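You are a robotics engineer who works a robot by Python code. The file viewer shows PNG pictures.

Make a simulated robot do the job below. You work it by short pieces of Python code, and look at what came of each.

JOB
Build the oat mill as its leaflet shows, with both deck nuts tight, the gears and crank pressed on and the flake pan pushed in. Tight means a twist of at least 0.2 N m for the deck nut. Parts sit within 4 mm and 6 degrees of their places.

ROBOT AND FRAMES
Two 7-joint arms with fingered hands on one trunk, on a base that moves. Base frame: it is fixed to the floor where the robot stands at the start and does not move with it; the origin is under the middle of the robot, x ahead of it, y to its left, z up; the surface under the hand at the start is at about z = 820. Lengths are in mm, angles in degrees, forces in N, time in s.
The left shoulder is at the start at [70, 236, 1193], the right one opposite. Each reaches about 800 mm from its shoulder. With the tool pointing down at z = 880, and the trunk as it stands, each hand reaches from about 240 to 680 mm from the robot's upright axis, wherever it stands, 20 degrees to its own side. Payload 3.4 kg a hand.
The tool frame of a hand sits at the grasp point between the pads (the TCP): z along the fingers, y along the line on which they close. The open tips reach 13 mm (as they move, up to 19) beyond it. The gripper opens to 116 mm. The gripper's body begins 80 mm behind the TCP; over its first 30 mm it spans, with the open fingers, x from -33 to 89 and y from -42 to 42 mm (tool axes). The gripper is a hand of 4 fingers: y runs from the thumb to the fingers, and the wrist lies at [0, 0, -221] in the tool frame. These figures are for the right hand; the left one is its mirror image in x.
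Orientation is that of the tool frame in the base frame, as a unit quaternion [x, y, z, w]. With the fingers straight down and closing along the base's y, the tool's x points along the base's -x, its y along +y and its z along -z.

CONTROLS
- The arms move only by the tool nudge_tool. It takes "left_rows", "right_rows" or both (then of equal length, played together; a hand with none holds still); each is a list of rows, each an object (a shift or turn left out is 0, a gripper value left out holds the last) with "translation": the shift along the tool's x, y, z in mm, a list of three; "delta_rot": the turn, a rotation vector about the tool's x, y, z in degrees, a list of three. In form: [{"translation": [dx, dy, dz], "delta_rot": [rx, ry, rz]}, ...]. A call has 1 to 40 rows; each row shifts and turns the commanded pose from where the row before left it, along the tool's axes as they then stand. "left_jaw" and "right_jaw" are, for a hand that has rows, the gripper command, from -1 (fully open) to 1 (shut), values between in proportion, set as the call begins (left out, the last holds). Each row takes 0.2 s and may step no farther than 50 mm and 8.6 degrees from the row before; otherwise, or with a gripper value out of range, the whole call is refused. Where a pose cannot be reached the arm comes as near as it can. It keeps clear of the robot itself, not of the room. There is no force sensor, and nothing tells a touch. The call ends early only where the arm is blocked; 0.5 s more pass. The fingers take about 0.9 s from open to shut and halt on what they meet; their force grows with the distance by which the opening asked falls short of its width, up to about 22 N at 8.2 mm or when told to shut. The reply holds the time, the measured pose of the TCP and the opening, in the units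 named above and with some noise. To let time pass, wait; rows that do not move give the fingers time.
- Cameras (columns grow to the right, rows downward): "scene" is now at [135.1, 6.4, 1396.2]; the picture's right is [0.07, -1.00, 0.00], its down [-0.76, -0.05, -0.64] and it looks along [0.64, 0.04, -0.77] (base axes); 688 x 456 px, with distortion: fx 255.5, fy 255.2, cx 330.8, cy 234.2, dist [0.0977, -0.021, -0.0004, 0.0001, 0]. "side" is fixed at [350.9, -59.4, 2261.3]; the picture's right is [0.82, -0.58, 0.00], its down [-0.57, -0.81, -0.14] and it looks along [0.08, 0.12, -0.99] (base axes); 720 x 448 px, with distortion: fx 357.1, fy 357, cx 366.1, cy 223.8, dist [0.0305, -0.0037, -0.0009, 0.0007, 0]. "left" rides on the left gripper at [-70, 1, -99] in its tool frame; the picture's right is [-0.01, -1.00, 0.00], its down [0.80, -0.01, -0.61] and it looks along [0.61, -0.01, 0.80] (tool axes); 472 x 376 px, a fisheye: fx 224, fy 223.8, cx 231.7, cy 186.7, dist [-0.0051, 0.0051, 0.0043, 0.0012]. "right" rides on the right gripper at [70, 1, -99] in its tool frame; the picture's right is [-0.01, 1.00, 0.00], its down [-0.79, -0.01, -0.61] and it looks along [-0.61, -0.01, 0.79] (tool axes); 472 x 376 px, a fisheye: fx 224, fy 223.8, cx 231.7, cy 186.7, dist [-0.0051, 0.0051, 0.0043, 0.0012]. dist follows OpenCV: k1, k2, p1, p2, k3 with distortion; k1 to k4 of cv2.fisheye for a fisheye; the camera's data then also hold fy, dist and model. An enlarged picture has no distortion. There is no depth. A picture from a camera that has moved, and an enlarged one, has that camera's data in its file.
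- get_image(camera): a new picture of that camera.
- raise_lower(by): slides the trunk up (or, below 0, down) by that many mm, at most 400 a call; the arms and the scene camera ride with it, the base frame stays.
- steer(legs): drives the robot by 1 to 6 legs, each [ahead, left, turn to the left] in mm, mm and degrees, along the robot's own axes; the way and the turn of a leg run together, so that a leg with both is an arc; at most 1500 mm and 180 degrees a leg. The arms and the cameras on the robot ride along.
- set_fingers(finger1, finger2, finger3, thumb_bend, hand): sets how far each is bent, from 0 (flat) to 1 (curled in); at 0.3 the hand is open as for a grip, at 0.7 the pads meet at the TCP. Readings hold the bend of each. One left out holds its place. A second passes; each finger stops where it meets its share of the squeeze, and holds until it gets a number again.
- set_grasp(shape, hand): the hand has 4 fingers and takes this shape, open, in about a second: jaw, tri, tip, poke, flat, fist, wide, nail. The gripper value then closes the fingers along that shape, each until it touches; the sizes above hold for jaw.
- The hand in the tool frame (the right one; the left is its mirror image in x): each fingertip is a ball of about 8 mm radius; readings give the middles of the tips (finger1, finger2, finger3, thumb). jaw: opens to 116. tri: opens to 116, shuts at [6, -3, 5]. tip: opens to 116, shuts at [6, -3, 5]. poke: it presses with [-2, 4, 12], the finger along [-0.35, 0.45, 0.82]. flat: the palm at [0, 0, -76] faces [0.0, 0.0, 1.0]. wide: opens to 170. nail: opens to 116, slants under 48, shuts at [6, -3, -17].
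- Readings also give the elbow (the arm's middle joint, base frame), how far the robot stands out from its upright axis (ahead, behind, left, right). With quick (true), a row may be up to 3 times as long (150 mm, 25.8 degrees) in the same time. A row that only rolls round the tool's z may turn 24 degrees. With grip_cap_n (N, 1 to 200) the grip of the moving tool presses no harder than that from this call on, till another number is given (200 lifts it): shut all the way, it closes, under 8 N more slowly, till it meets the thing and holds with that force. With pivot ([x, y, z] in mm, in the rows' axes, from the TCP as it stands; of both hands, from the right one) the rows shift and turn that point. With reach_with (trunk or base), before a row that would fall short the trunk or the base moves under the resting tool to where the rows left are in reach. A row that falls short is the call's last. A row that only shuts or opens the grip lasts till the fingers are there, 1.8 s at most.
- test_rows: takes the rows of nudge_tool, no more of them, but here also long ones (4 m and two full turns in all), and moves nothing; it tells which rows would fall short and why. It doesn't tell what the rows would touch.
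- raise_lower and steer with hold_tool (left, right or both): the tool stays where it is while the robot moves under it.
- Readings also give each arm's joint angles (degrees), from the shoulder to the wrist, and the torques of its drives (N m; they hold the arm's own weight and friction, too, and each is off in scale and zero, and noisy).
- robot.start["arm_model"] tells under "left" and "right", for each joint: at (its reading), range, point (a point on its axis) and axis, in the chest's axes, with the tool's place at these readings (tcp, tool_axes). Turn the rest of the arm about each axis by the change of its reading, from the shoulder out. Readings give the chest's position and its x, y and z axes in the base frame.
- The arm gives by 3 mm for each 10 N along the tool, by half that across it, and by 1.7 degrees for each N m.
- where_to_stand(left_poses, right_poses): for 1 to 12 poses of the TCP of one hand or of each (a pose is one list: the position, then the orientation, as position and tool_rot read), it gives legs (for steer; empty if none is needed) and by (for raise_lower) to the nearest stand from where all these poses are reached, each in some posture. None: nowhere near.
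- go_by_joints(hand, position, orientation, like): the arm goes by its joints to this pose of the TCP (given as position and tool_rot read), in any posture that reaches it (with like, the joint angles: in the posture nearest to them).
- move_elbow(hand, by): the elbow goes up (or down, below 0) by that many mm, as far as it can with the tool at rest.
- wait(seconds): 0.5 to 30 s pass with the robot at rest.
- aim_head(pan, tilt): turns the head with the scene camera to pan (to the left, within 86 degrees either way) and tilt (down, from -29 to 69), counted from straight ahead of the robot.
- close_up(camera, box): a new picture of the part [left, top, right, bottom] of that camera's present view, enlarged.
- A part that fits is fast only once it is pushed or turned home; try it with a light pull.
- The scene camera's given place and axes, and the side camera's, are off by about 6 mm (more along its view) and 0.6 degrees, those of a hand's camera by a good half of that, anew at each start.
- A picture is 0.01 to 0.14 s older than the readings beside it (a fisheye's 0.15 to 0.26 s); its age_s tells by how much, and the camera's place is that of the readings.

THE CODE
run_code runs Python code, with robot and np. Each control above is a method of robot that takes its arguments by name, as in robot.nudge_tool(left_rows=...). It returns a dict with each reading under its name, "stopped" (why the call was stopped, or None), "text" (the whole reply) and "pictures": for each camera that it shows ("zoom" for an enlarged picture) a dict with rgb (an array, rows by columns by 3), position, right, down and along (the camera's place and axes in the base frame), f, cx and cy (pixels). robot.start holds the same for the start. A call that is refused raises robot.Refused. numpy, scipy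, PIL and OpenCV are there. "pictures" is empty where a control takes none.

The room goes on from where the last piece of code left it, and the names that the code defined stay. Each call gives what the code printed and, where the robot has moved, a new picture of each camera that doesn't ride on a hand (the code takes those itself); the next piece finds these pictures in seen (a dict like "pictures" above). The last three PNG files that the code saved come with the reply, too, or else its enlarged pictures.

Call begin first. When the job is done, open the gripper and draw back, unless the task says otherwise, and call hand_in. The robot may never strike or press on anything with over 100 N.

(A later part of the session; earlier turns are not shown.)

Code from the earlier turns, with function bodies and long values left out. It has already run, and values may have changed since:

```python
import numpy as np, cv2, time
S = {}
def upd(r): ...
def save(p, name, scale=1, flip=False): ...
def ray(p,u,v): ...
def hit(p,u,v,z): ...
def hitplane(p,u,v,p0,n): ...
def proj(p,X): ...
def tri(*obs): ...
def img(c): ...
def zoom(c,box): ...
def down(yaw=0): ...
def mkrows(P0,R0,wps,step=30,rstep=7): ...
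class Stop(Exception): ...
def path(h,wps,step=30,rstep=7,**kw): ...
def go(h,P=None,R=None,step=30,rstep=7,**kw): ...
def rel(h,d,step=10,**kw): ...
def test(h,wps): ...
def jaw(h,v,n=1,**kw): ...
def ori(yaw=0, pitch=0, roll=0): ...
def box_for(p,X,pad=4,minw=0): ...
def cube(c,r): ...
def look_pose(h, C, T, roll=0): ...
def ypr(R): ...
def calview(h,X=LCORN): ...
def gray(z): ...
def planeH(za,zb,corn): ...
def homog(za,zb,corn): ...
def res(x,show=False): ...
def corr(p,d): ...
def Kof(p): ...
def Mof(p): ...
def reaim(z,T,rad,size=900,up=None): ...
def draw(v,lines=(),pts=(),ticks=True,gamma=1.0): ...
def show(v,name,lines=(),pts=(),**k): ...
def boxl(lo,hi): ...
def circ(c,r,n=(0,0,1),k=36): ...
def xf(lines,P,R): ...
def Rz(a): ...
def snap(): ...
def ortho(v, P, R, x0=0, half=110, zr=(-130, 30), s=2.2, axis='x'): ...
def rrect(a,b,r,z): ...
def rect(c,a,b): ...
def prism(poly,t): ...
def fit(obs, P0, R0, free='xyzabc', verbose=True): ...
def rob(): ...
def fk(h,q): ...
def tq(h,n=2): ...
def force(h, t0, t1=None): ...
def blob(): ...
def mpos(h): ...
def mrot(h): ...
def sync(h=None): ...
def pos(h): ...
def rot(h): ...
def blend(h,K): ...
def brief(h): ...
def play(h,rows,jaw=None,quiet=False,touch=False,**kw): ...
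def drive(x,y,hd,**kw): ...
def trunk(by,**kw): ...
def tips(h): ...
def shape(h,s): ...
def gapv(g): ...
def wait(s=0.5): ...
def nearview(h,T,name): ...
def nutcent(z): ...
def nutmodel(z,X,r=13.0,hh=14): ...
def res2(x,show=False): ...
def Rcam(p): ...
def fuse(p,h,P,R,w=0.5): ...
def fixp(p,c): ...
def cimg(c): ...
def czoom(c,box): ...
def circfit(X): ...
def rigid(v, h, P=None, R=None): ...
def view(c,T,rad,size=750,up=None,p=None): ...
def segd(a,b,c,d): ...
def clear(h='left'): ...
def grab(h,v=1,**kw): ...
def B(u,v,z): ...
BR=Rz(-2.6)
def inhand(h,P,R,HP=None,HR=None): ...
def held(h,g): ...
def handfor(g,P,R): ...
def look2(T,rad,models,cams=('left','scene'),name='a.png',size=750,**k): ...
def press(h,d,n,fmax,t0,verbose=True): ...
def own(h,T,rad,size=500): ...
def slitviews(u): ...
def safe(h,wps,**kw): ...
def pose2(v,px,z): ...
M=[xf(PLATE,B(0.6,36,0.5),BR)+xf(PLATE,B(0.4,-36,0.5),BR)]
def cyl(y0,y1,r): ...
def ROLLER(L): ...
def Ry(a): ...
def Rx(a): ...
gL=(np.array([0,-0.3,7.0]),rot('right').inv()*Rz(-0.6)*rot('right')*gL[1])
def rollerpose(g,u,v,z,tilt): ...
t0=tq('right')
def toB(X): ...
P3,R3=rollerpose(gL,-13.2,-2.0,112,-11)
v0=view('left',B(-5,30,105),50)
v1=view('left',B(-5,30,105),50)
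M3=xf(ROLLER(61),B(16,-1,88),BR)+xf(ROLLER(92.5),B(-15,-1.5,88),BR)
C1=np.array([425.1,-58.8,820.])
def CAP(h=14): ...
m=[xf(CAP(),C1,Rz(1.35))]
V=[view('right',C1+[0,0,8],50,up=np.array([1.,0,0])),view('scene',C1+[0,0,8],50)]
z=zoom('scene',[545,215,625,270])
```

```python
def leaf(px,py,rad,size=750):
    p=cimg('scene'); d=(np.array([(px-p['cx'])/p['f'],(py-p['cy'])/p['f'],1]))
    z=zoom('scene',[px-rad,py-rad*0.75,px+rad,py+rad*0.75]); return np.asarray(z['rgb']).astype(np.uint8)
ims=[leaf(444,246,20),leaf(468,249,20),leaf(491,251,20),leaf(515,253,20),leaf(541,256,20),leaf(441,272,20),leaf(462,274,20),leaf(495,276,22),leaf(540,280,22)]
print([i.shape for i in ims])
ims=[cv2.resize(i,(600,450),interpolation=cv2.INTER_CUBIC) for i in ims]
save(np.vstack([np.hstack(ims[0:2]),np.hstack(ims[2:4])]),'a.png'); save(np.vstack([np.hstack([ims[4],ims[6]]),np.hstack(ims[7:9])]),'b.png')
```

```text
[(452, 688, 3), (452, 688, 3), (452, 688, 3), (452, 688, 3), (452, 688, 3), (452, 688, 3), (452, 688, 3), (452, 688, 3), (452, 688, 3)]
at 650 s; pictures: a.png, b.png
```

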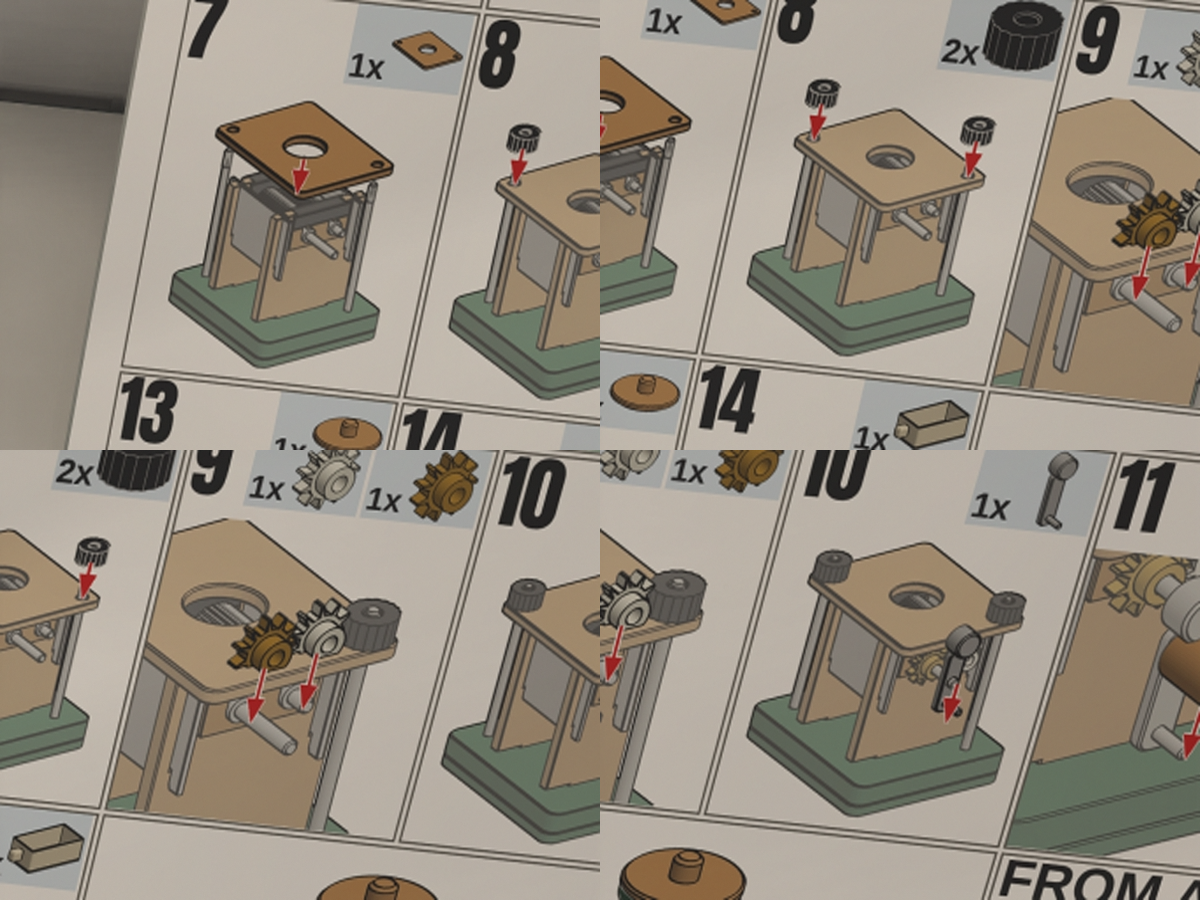

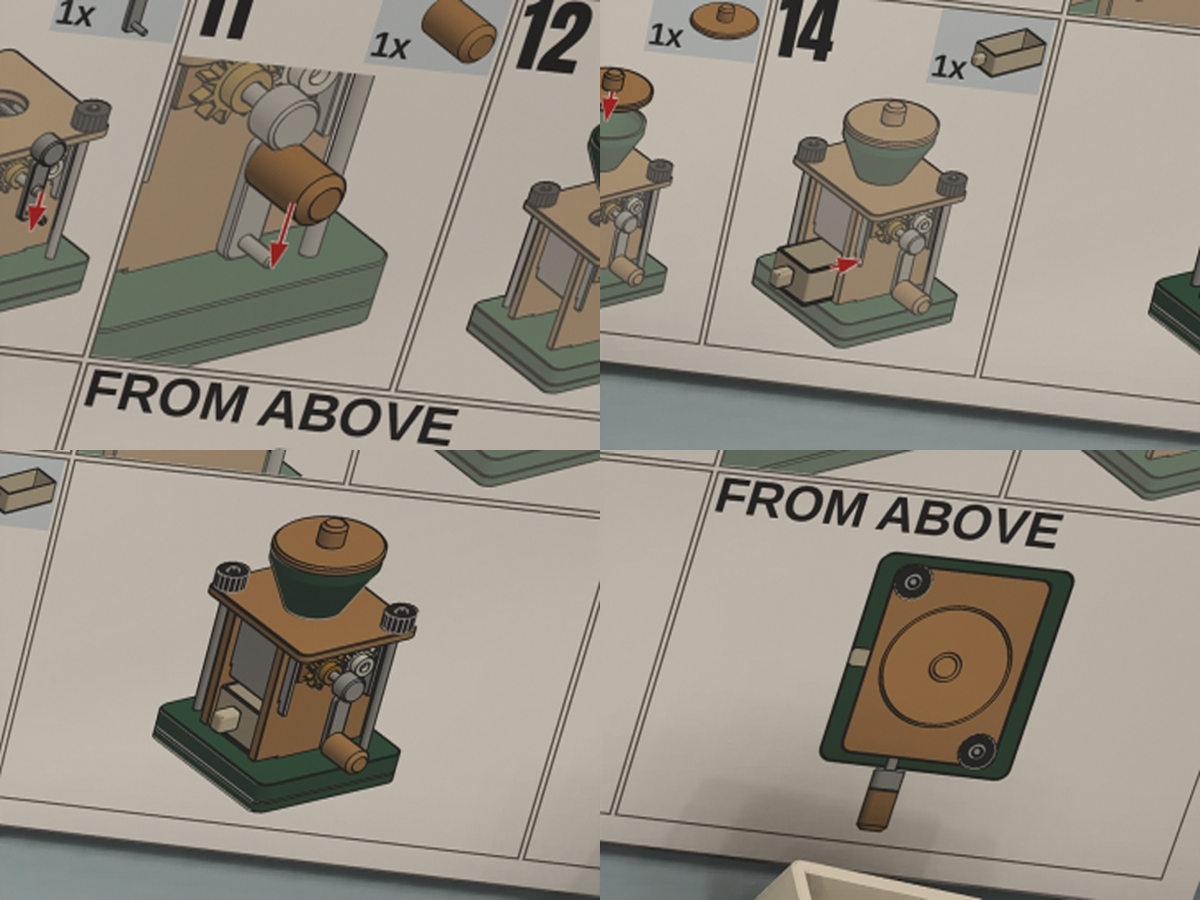

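```python
C1=np.array([425.0,-58.5,820.]);Rc=ori(181.4)
go('right',C1+[0,0,30],Rc,step=15,quiet=True); t0=tq('right',1)
go('right',C1+[0,0,17],Rc,step=6,quiet=True)
go('right',C1+[0,0,14.8],Rc,step=3); print(force('right',t0,tq('right',1)))
grab('right',grip_cap_n=8)
print(force('right',t0))
gC=inhand('right',C1,Rz(1.4)); print(gC[0])
go('right',pos('right')+[0,0,16],step=5,quiet=True)
go('right',pos('right')+[0,0,40],step=12)
m=[xf(CAP(),*held('right',gC))]
V=[view('right',held('right',gC)[0]+[0,0,7],45,up=np.array([1.,0,0])),view('left',held('right',gC)[0]+[0,0,7],60)]
show(V,'a.png',m,gamma=0.6); print(S['right_fingertips'])
```

```text
right p=[425.1 -58.5 834.8] meas-p=[ 0.3 -0.1 -0.1] ypr=[-178.5   -0.    -0. ] dR=[-0.   0.1  0.1] gap=36.3 j=[51, 53, -119, 115, -148, 54, -3] elbow=[402, -289, 1256]
(array([ 0.3,  0.2, -0.8]), -0.01)
gap 15.5 [[19.3, 14.9, 4.5], [-18.2, 16.3, 4.4], [-18.9, -12.6, 4.2], [19.1, -13.9, 3.6]] meas-p [ 1.1 -1.1  0.2]
(array([ 0.3, -0.1, -0.4]), 0.03)
[-0.1 -0.  14.8]
right p=[425.7 -58.8 890.8] meas-p=[ 0.1 -0.3  0.6] ypr=[-178.5   -0.1   -0. ] dR=[-0.   0.   0.1] gap=15.5 j=[57, 60, -119, 127, -145, 60, -5] elbow=[391, -310, 1284]
[[19.3, 14.9, 4.5], [-18.2, 16.3, 4.4], [-18.9, -12.6, 4.2], [19.1, -13.9, 3.6]]
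at 659 s; pictures: scene, side, a.png
```

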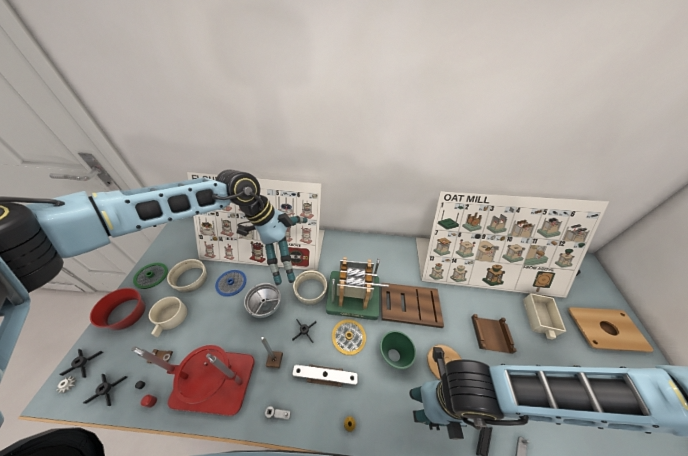

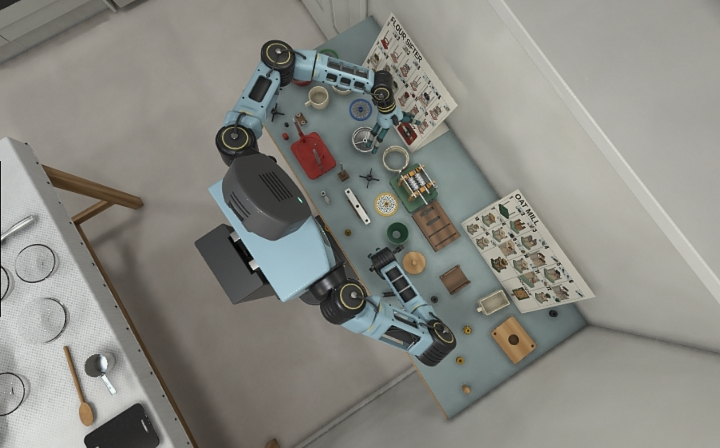

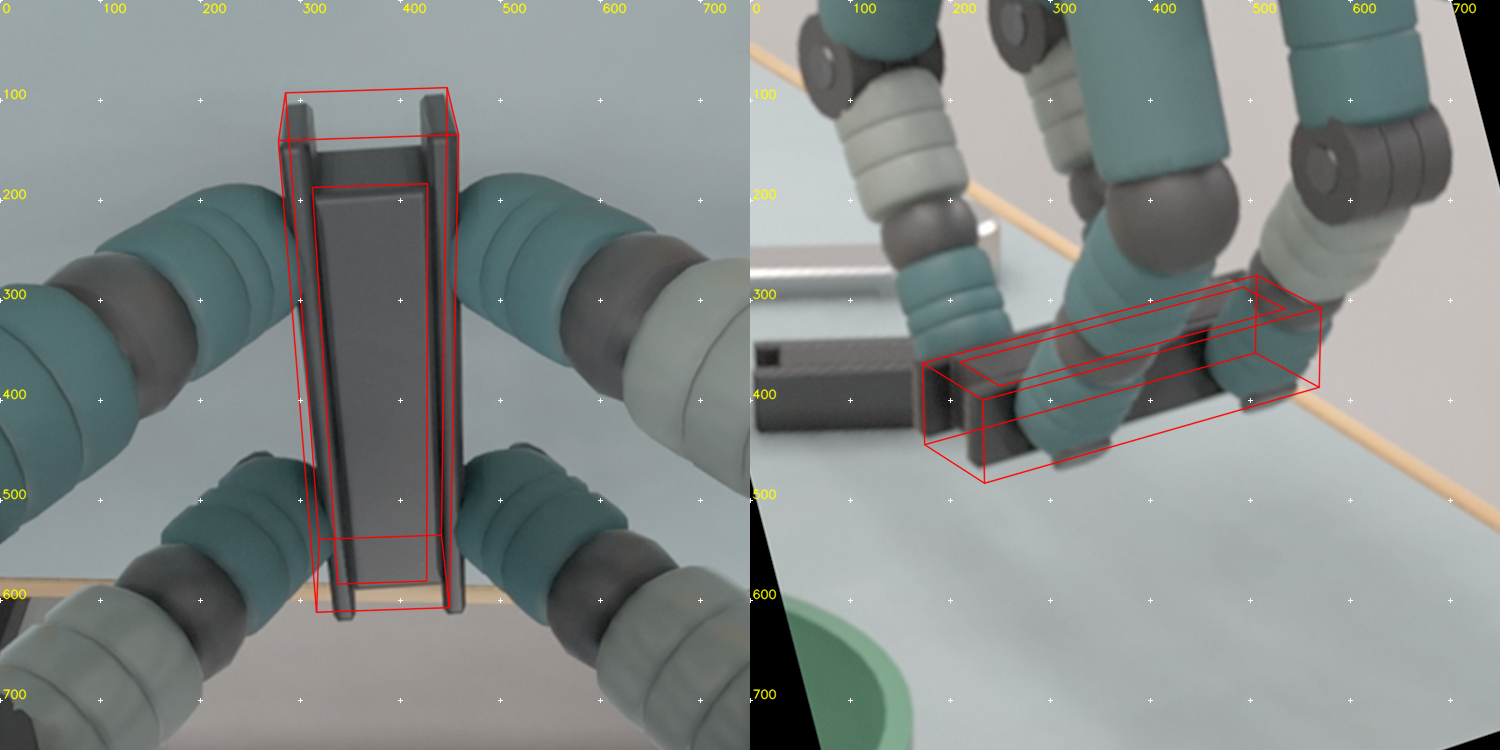

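```python
safe('right',[([470,-40,1020],None),([600,40,1110],ori(177.4))])
trunk(-80)
gC=(gC[0]+[-0.5,0.9,-0.5],rot('right').inv()*Rz(1.6)*rot('right')*gC[1])
P,R=handfor(gC,B(0.5,36,125),BR)
safe('right',[(P+[0,0,45],R),(P,R)],step=20); wait(0.5)
m=[xf(CAP(),*held('right',gC)),M[0]]
T=B(0.5,36,122)
V=[view('right',T,48,up=np.array([1.,0,0])),view('left',T,48),view('scene',T,48)]
show(V[:2],'a.png',m,gamma=0.7); show(V[2],'b.png',m,gamma=0.7); print(brief('left'))
```

```text
right p=[ 599.2   39.2 1110.7] meas-p=[-0.3 -0.3  0.2] ypr=[177.4   0.1   0.1] dR=[-0. -0. -0.] gap=15.3 j=[85, 42, -94, 116, -97, 85, -12] elbow=[491, -248, 1363]
chest [203.1, 152.1, 1306.4] None
right p=[715.4 147.1 990.6] meas-p=[0.1 0.2 0.5] ypr=[175.9  -0.   -0.1] dR=[ 0. -0.  0.] gap=15.3 j=[80, 10, -93, 69, -98, 82, -25] elbow=[540, -104, 1261]
left p=[712.4 275.7 970.6] meas-p=[-0.9  0.2  0.3] ypr=[89.1 25.3  0.3] dR=[0. 0. 0.] gap=168.8 j=[77, 43, -95, 85, -78, 59, 35] elbow=[480, 555, 1254]
at 667 s; pictures: scene, side, a.png, b.png
```

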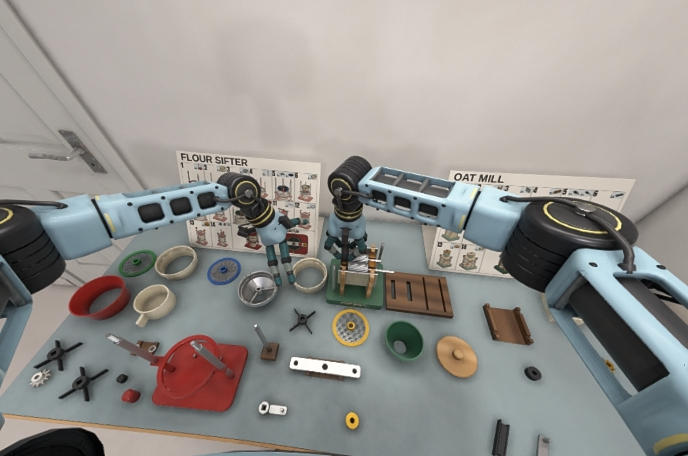

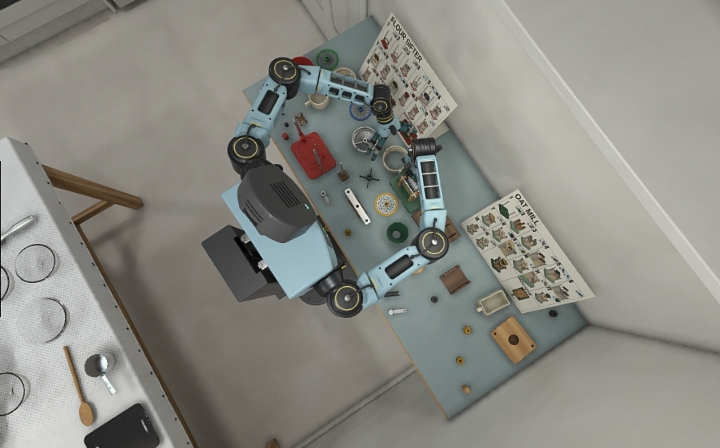

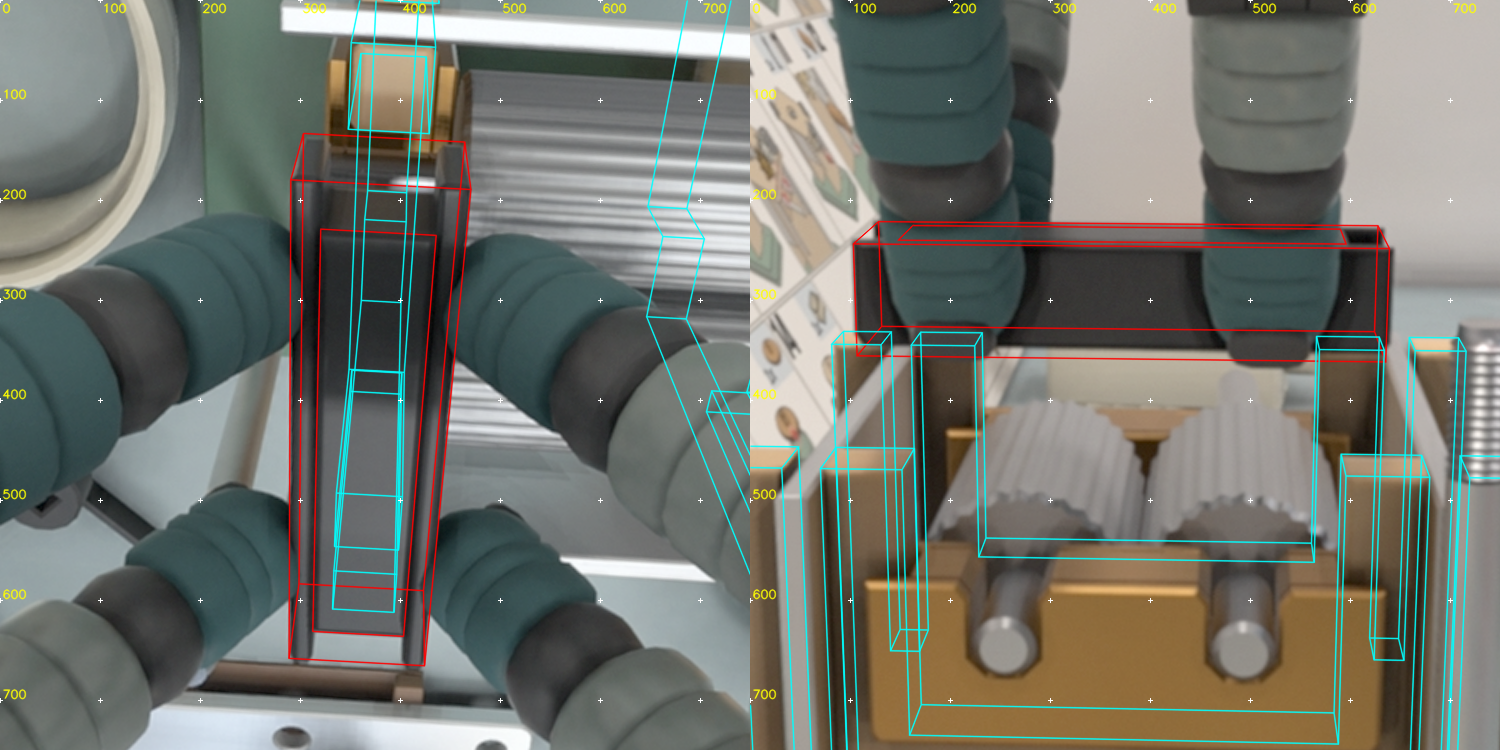

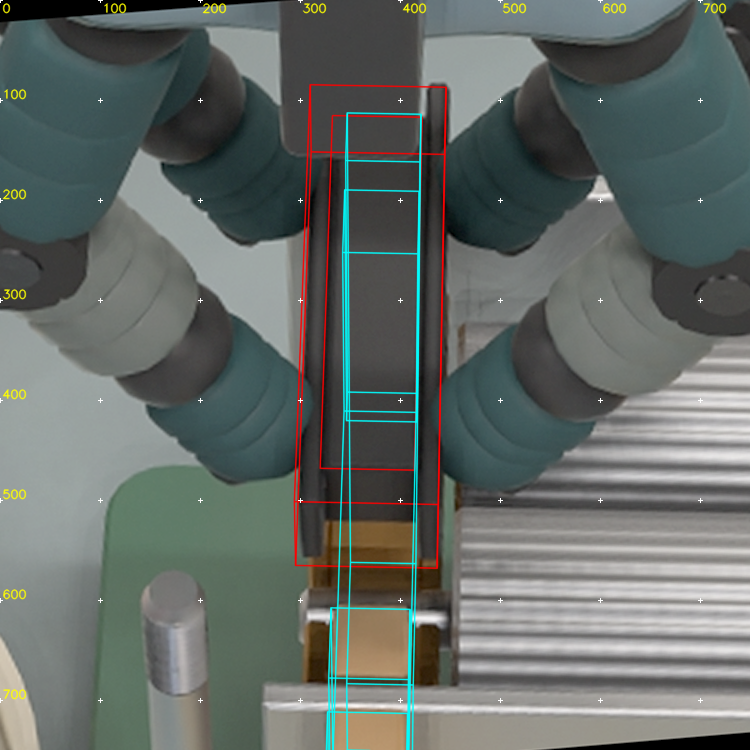

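```python
def lower(h,g,u,v,zs,R0=None,t0=None,fmax=2.5,step=4):
    for z in zs:
        P,R=handfor(g,B(u,v,z),BR if R0 is None else R0); go(h,P,R,step=step,touch=True,quiet=True)
        F,tw=force(h,t0,tq(h,1)); print(z,F,tw,mpos(h)-pos(h),S[h+'_finger_gap'])
        if F[2]<-fmax: return False
    return True
P,R=handfor(gC,B(0.5,36.2,114),BR); go('right',P,R,step=6,quiet=True); t0=tq('right')
lower('right',gC,0.5,36.2,[110,108,106,103.5],t0=t0)
m=[xf(CAP(13),*held('right',gC)),M[0]]
T=B(0.5,36,108)
V=[view('right',T,48,up=np.array([1.,0,0])),view('left',T,48),view('scene',T,48)]
show(V[:2],'a.png',gamma=0.7); show(V[2],'b.png',gamma=0.7)
```

```text
110 [ 0.2  0.4 -0.1] -0.01 [-0.2  0.2  0.3] 15.3
108 [-0.   0.2 -0.3] 0.03 [ 0.2 -0.4  0.5] 15.3
106 [ 0.1  0.2 -1.1] 0.08 [ 0.7 -0.8 -0.7] 15.3
103.5 [ 0.1  0.2 -0.6] 0.05 [ 0.4 -1.3 -0.5] 15.3
at 674 s; pictures: scene, side, a.png, b.png
```

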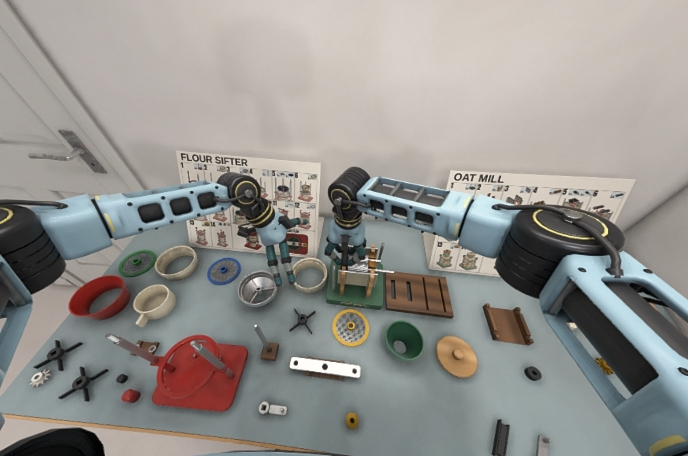

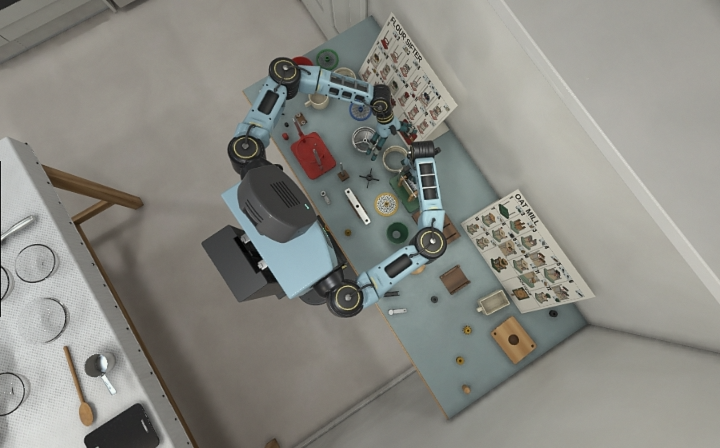

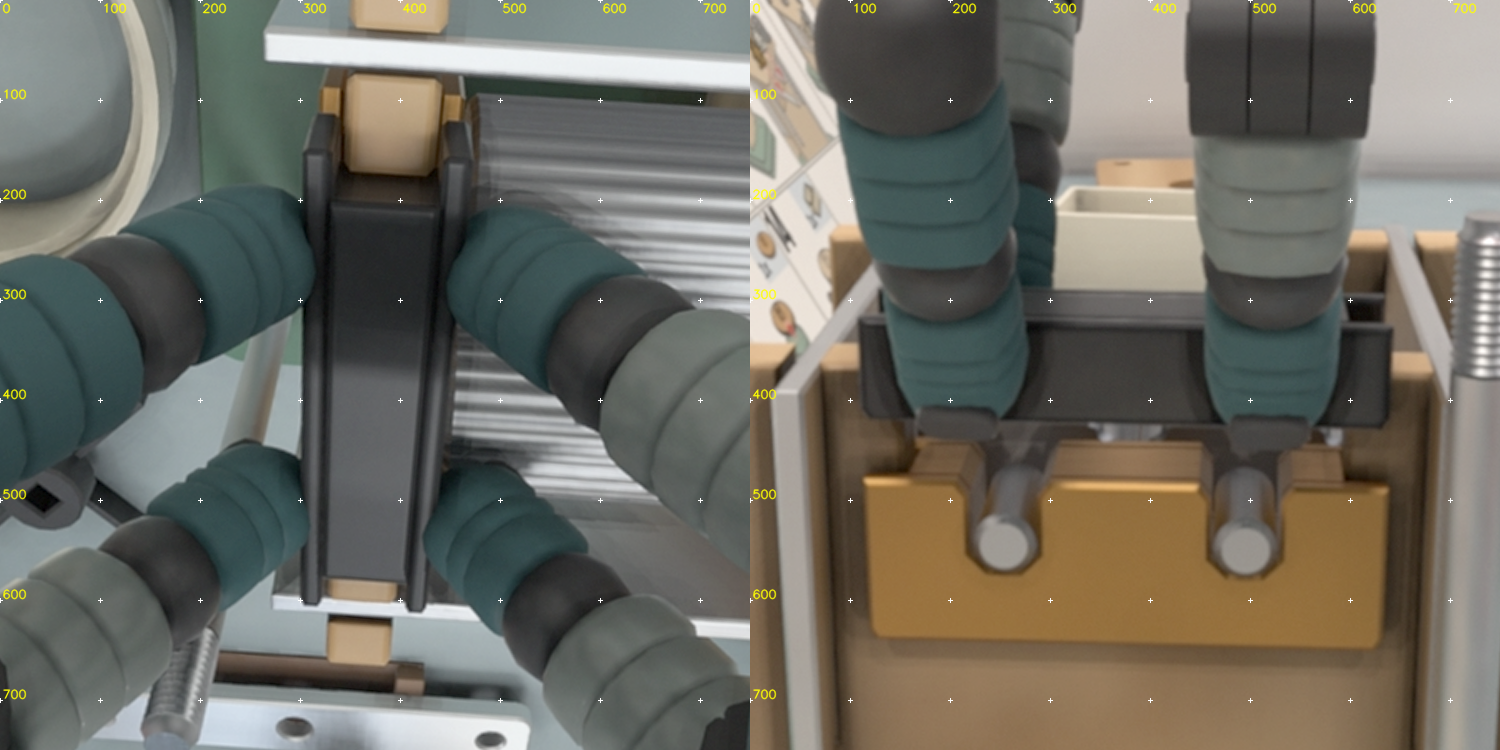

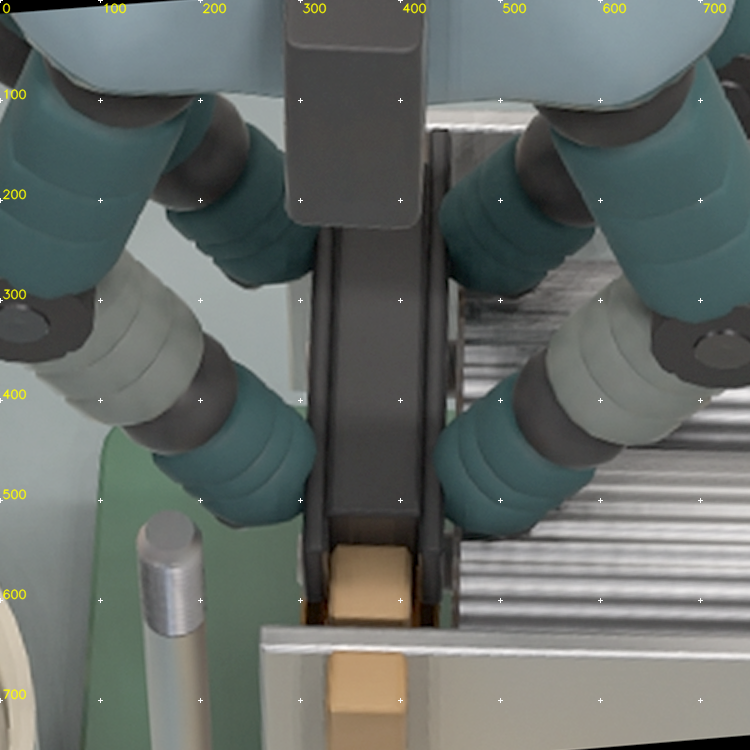

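```python
jaw('right',gapv(26),n=3,touch=True,quiet=True); print(force('right',t0))
go('right',pos('right')+[0,0,35],step=10)
T=B(0.5,36,103)
V=[view('right',T,48,up=np.array([1.,0,0])),view('left',T,48)]
show(V,'a.png',gamma=0.7)
```

```text
(array([ 0.1,  0.2, -1.3]), 0.02)
right p=[ 714.9  146.9 1002.3] meas-p=[-0.3 -0.  -0.8] ypr=[175.9  -0.1  -0. ] dR=[0.1 0.2 0. ] gap=25.3 j=[81, 10, -93, 70, -97, 83, -25] elbow=[540, -102, 1265]
at 677 s; pictures: scene, side, a.png
```

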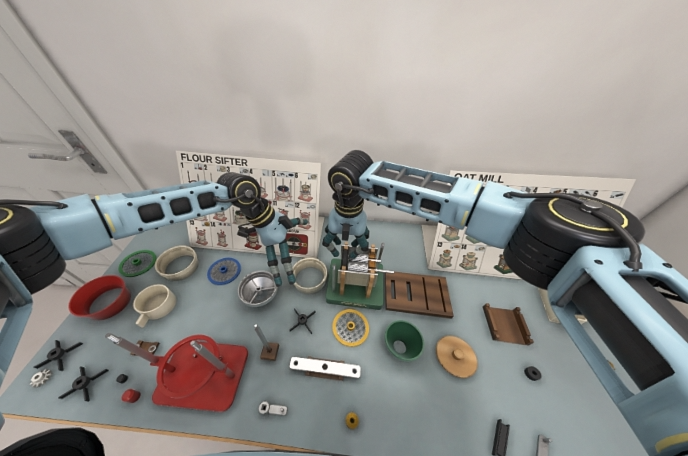

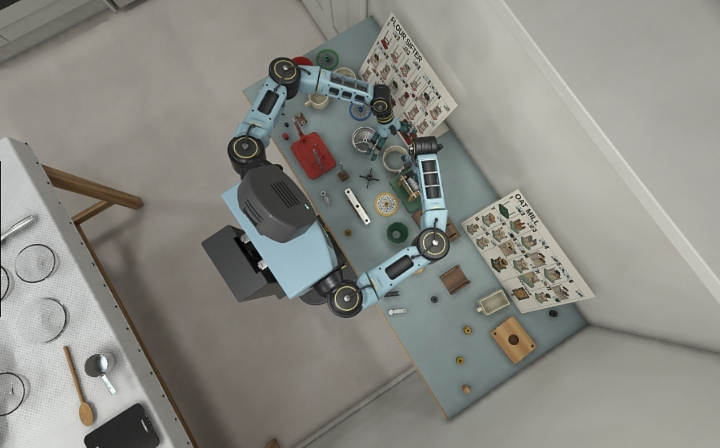

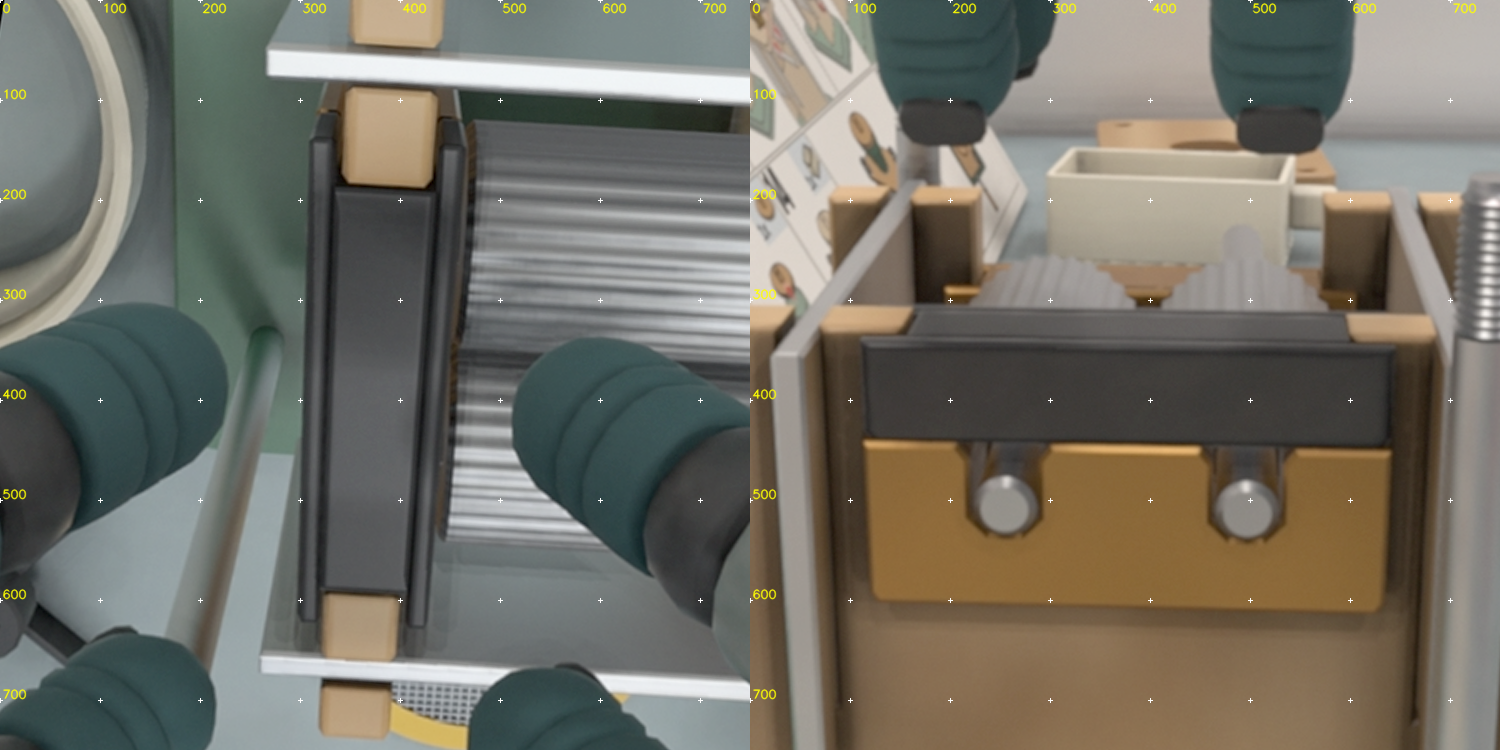

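```python
safe('right',[(pos('right')+[0,0,40],None),([600,40,1060],ori(177))],jaw=gapv(36))
trunk(80)
v=view('scene',[393,-182,828],55); show(v,'a.png',gamma=0.6)
```

```text
right p=[ 599.9   39.7 1059.9] meas-p=[-0.1 -0.3 -0. ] ypr=[176.9   0.1  -0. ] dR=[-0. -0. -0.] gap=35.7 j=[86, 42, -90, 117, -95, 89, -12] elbow=[489, -249, 1290]
chest [203.3, 151.2, 1386.8] None
at 681 s; pictures: scene, side, a.png
```

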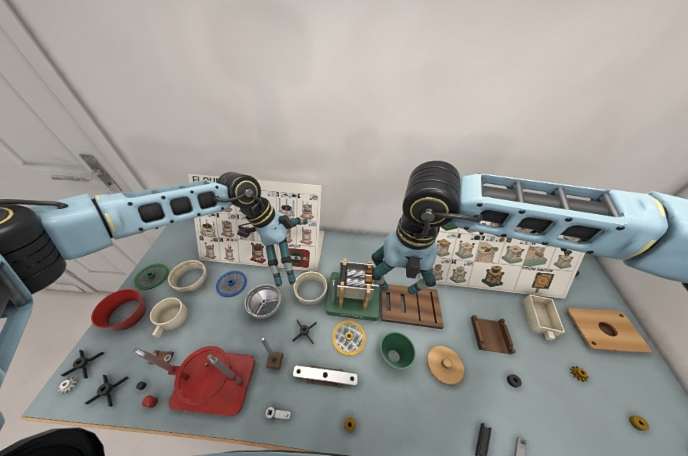

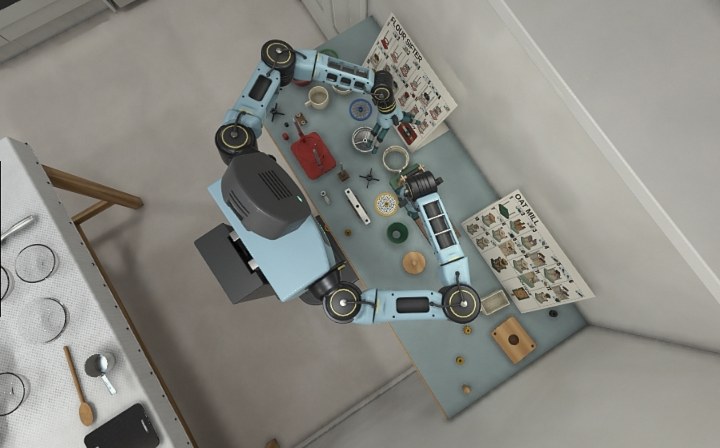

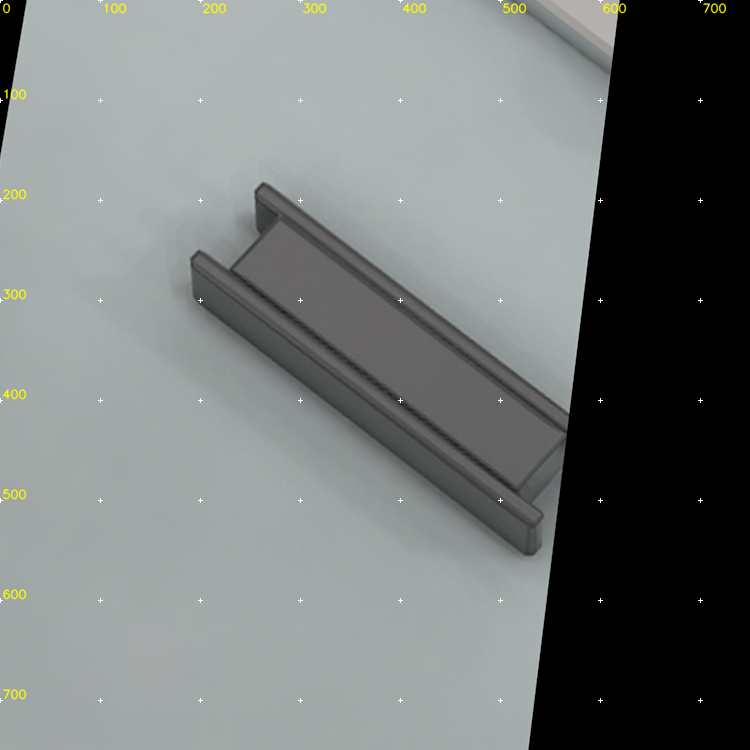

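```python
C2,RC2=fit([(v,(230,269),[27.5,5.5,13]),(v,(281,218),[27.5,-5.5,13]),(v,(517,490),[-27.5,5.5,13]),(v,(565,435),[-27.5,-5.5,13])],[393,-182,820],Rz(-10),free='xyc')
y2=RC2.as_euler('ZYX',degrees=True)[0]
safe('right',[([480,-120,1050],ori(180+y2)),(C2+[0,0,65],ori(180+y2))])
wait(0.5)
m=[xf(CAP(13),C2,RC2)]
v2=view('right',C2+[0,0,8],48,up=RC2.apply([1.,0,0])); show(v2,'a.png',m,gamma=0.6)
```

```text
fit [ 390.1 -184.   820. ] [-28.8   0.    0. ] res [0.2 0.4 0.2 0.4]
right p=[ 390.8 -184.5  887. ] meas-p=[ 0.1 -0.1  0.3] ypr=[151.1  -0.1  -0.2] dR=[ 0. -0. -0.] gap=35.8 j=[49, 85, -117, 125, -147, 43, 6] elbow=[296, -356, 1344]
at 685 s; pictures: scene, side, a.png
```

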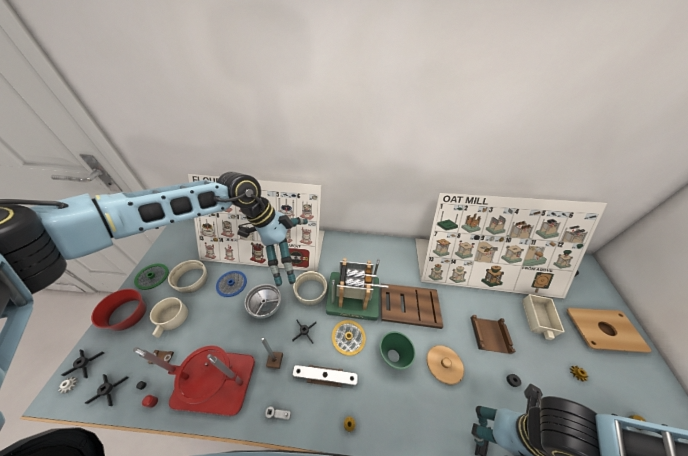

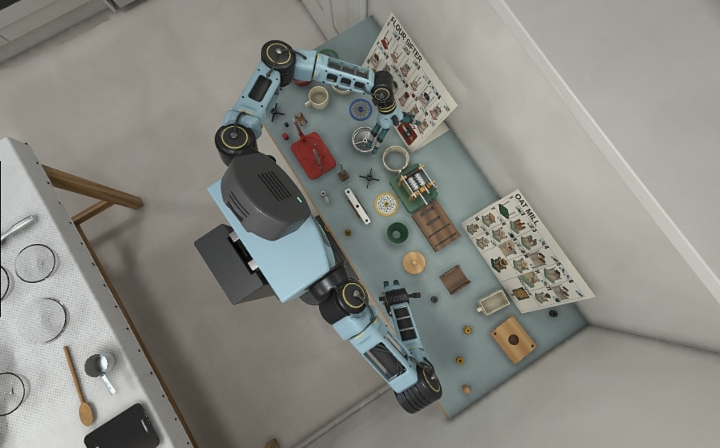

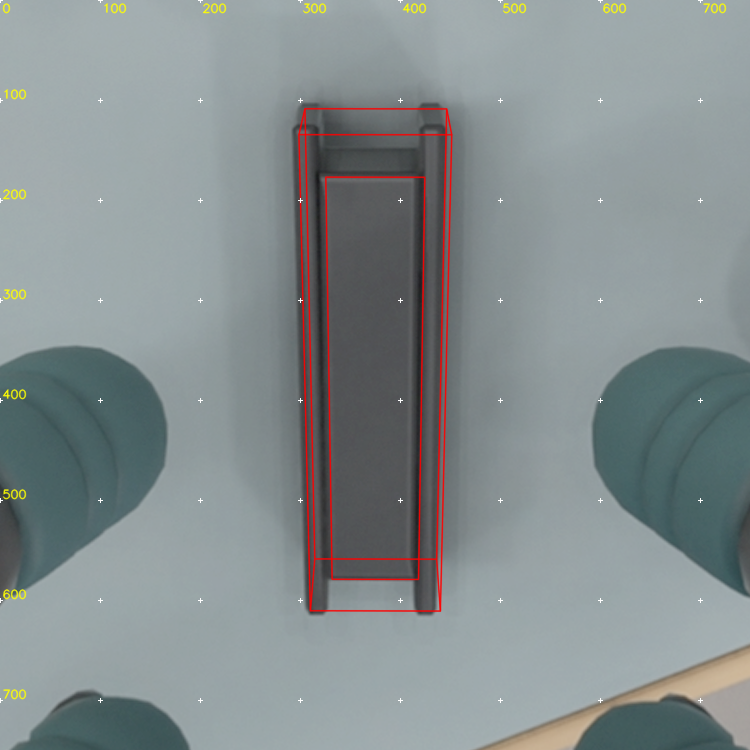

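```python
C2=C2+RC2.apply([0.3,0.5,0]);RC2=Rz(y2+0.3);Rc=ori(180+y2+0.3)
go('right',C2+[0,0,30],Rc,step=15,quiet=True); t0=tq('right',1)
go('right',C2+[0,0,18],Rc,step=6,quiet=True)
go('right',C2+[0,0,15.3],Rc,step=3); print(force('right',t0,tq('right',1)))
grab('right',grip_cap_n=8)
gC=inhand('right',C2,RC2); print(gC[0])
go('right',pos('right')+[0,0,16],step=5,quiet=True)
safe('right',[(pos('right')+[0,0,60],None),([470,-100,1020],None),([600,40,1110],ori(177.4))])
trunk(-80)
P,R=handfor(gC,B(0.5,-37,125),BR)
safe('right',[(P+[0,0,45],R),(P,R)],step=20); wait(0.5)
m=[xf(CAP(13),*held('right',gC)),M[0]]
T=B(0.5,-37,122)
V=[view('right',T,48,up=np.array([1.,0,0])),view('left',T,48),view('scene',T,48)]
show(V[:2],'a.png',m,gamma=0.7); show(V[2],'b.png',m,gamma=0.7); print(brief('left'))
```

```text
right p=[ 390.7 -183.5  835.2] meas-p=[ 0.3  0.8 -0.3] ypr=[151.4  -0.1   0.1] dR=[-0.1  0.3 -0. ] gap=35.8 j=[51, 74, -124, 114, -150, 39, 14] elbow=[336, -344, 1313]
(array([ 0. ,  0. , -1.9]), -0.01)
gap 14.4 [[18.3, 15.5, 3.9], [-18.8, 15.6, 3.7], [-19.1, -13.0, 5.5], [19.6, -14.2, 4.2]] meas-p [ 0.4  0.7 -0.3]
[ 0.1  0.3 15.2]
right p=[ 600.2   38.6 1111.3] meas-p=[ 0.  -0.2  0.2] ypr=[177.5   0.1   0.1] dR=[-0. -0.  0.] gap=14.4 j=[84, 42, -93, 116, -97, 86, -12] elbow=[488, -245, 1361]
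chest [202.3, 151.6, 1306.2] None
right p=[710.2  73.4 989.1] meas-p=[-0.5  0.1 -0.6] ypr=[177.4  -0.3   0.1] dR=[-0.   0.1  0. ] gap=14.4 j=[81, 24, -94, 81, -97, 81, -29] elbow=[525, -166, 1264]
left p=[711.  274.5 969.4] meas-p=[ 0.4  0.3 -0.3] ypr=[89.1 25.2  0.4] dR=[0. 0. 0.] gap=168.8 j=[77, 43, -95, 86, -78, 59, 35] elbow=[482, 550, 1253]
at 702 s; pictures: scene, side, a.png, b.png
```

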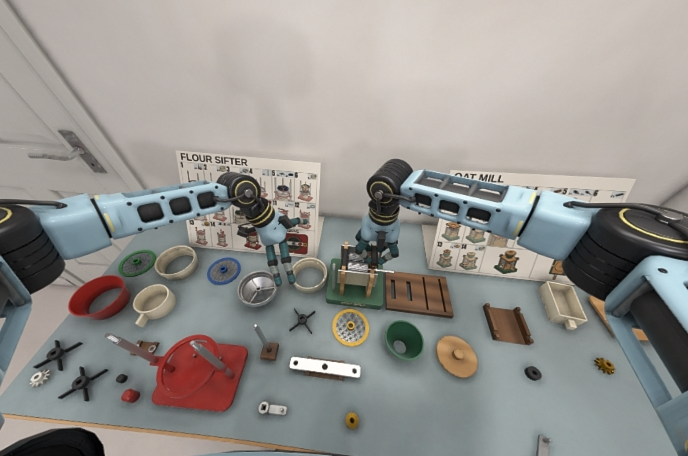

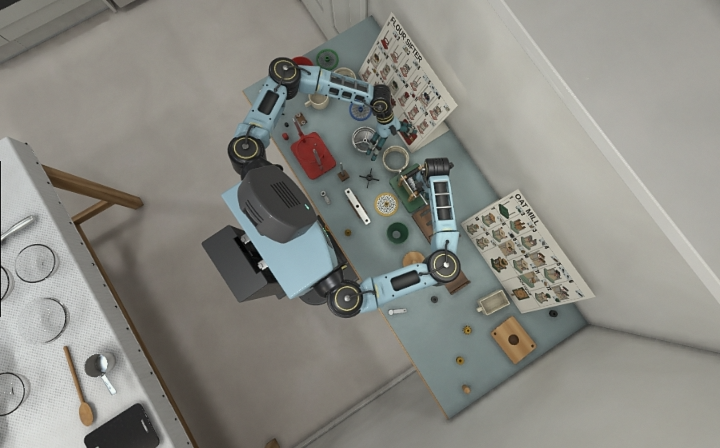

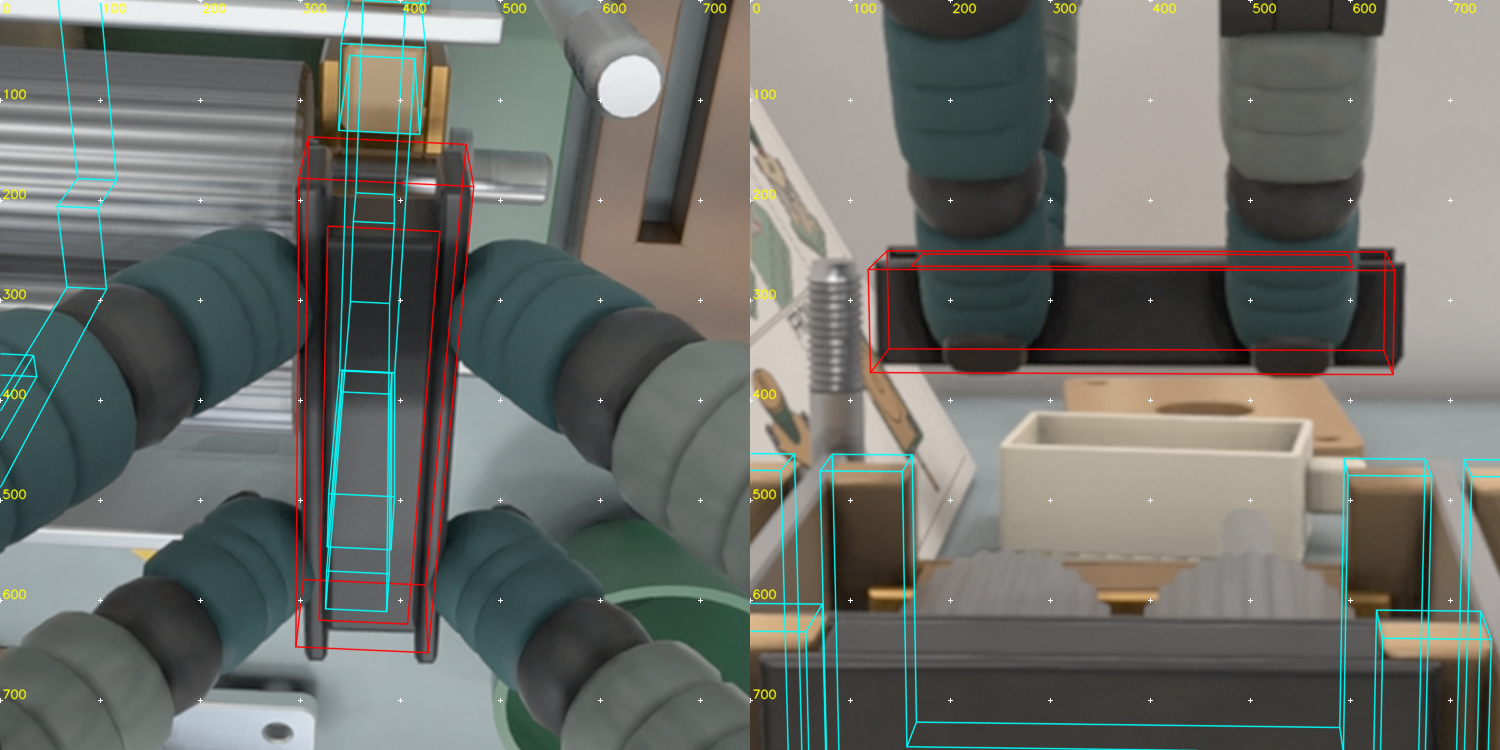

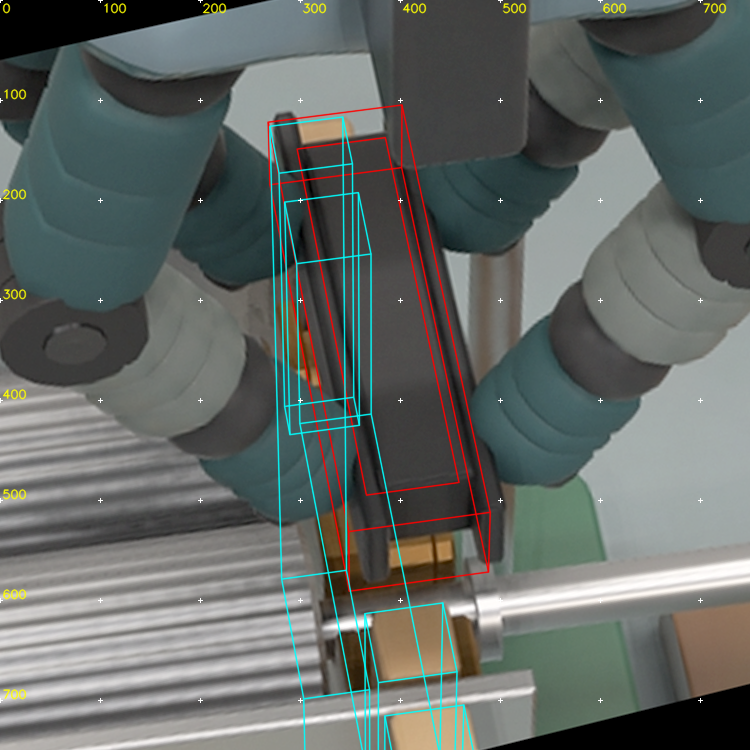

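```python
Pc,Rcap=held('right',gC); gC=inhand('right',Pc+BR.apply([-0.7,-0.55,0.8]),Rz(1.25)*Rcap)
P,R=handfor(gC,B(0.5,-36.8,115),BR); go('right',P,R,step=5,quiet=True); t0=tq('right')
lower('right',gC,0.5,-36.8,[111,109,107,104],t0=t0)
T=B(0.5,-37,108)
V=[view('right',T,48,up=np.array([1.,0,0])),view('left',T,48),view('scene',T,48)]
show(V[:2],'a.png',gamma=0.7); show(V[2],'b.png',gamma=0.7)
```

```text
111 [-0.1  0.1  0.8] 0.01 [-1.6 -0.2  0.2] 14.4
109 [-0.3 -0.1 -0.1] 0.01 [-0.8 -1.   0. ] 14.4
107 [-0.4 -0.9  0.2] 0.01 [-0.5  0.4  0. ] 14.4
104 [ 0.  -0.8  0.9] 0.04 [ 0.5 -1.3 -0.7] 14.4
at 708 s; pictures: scene, side, a.png, b.png
```

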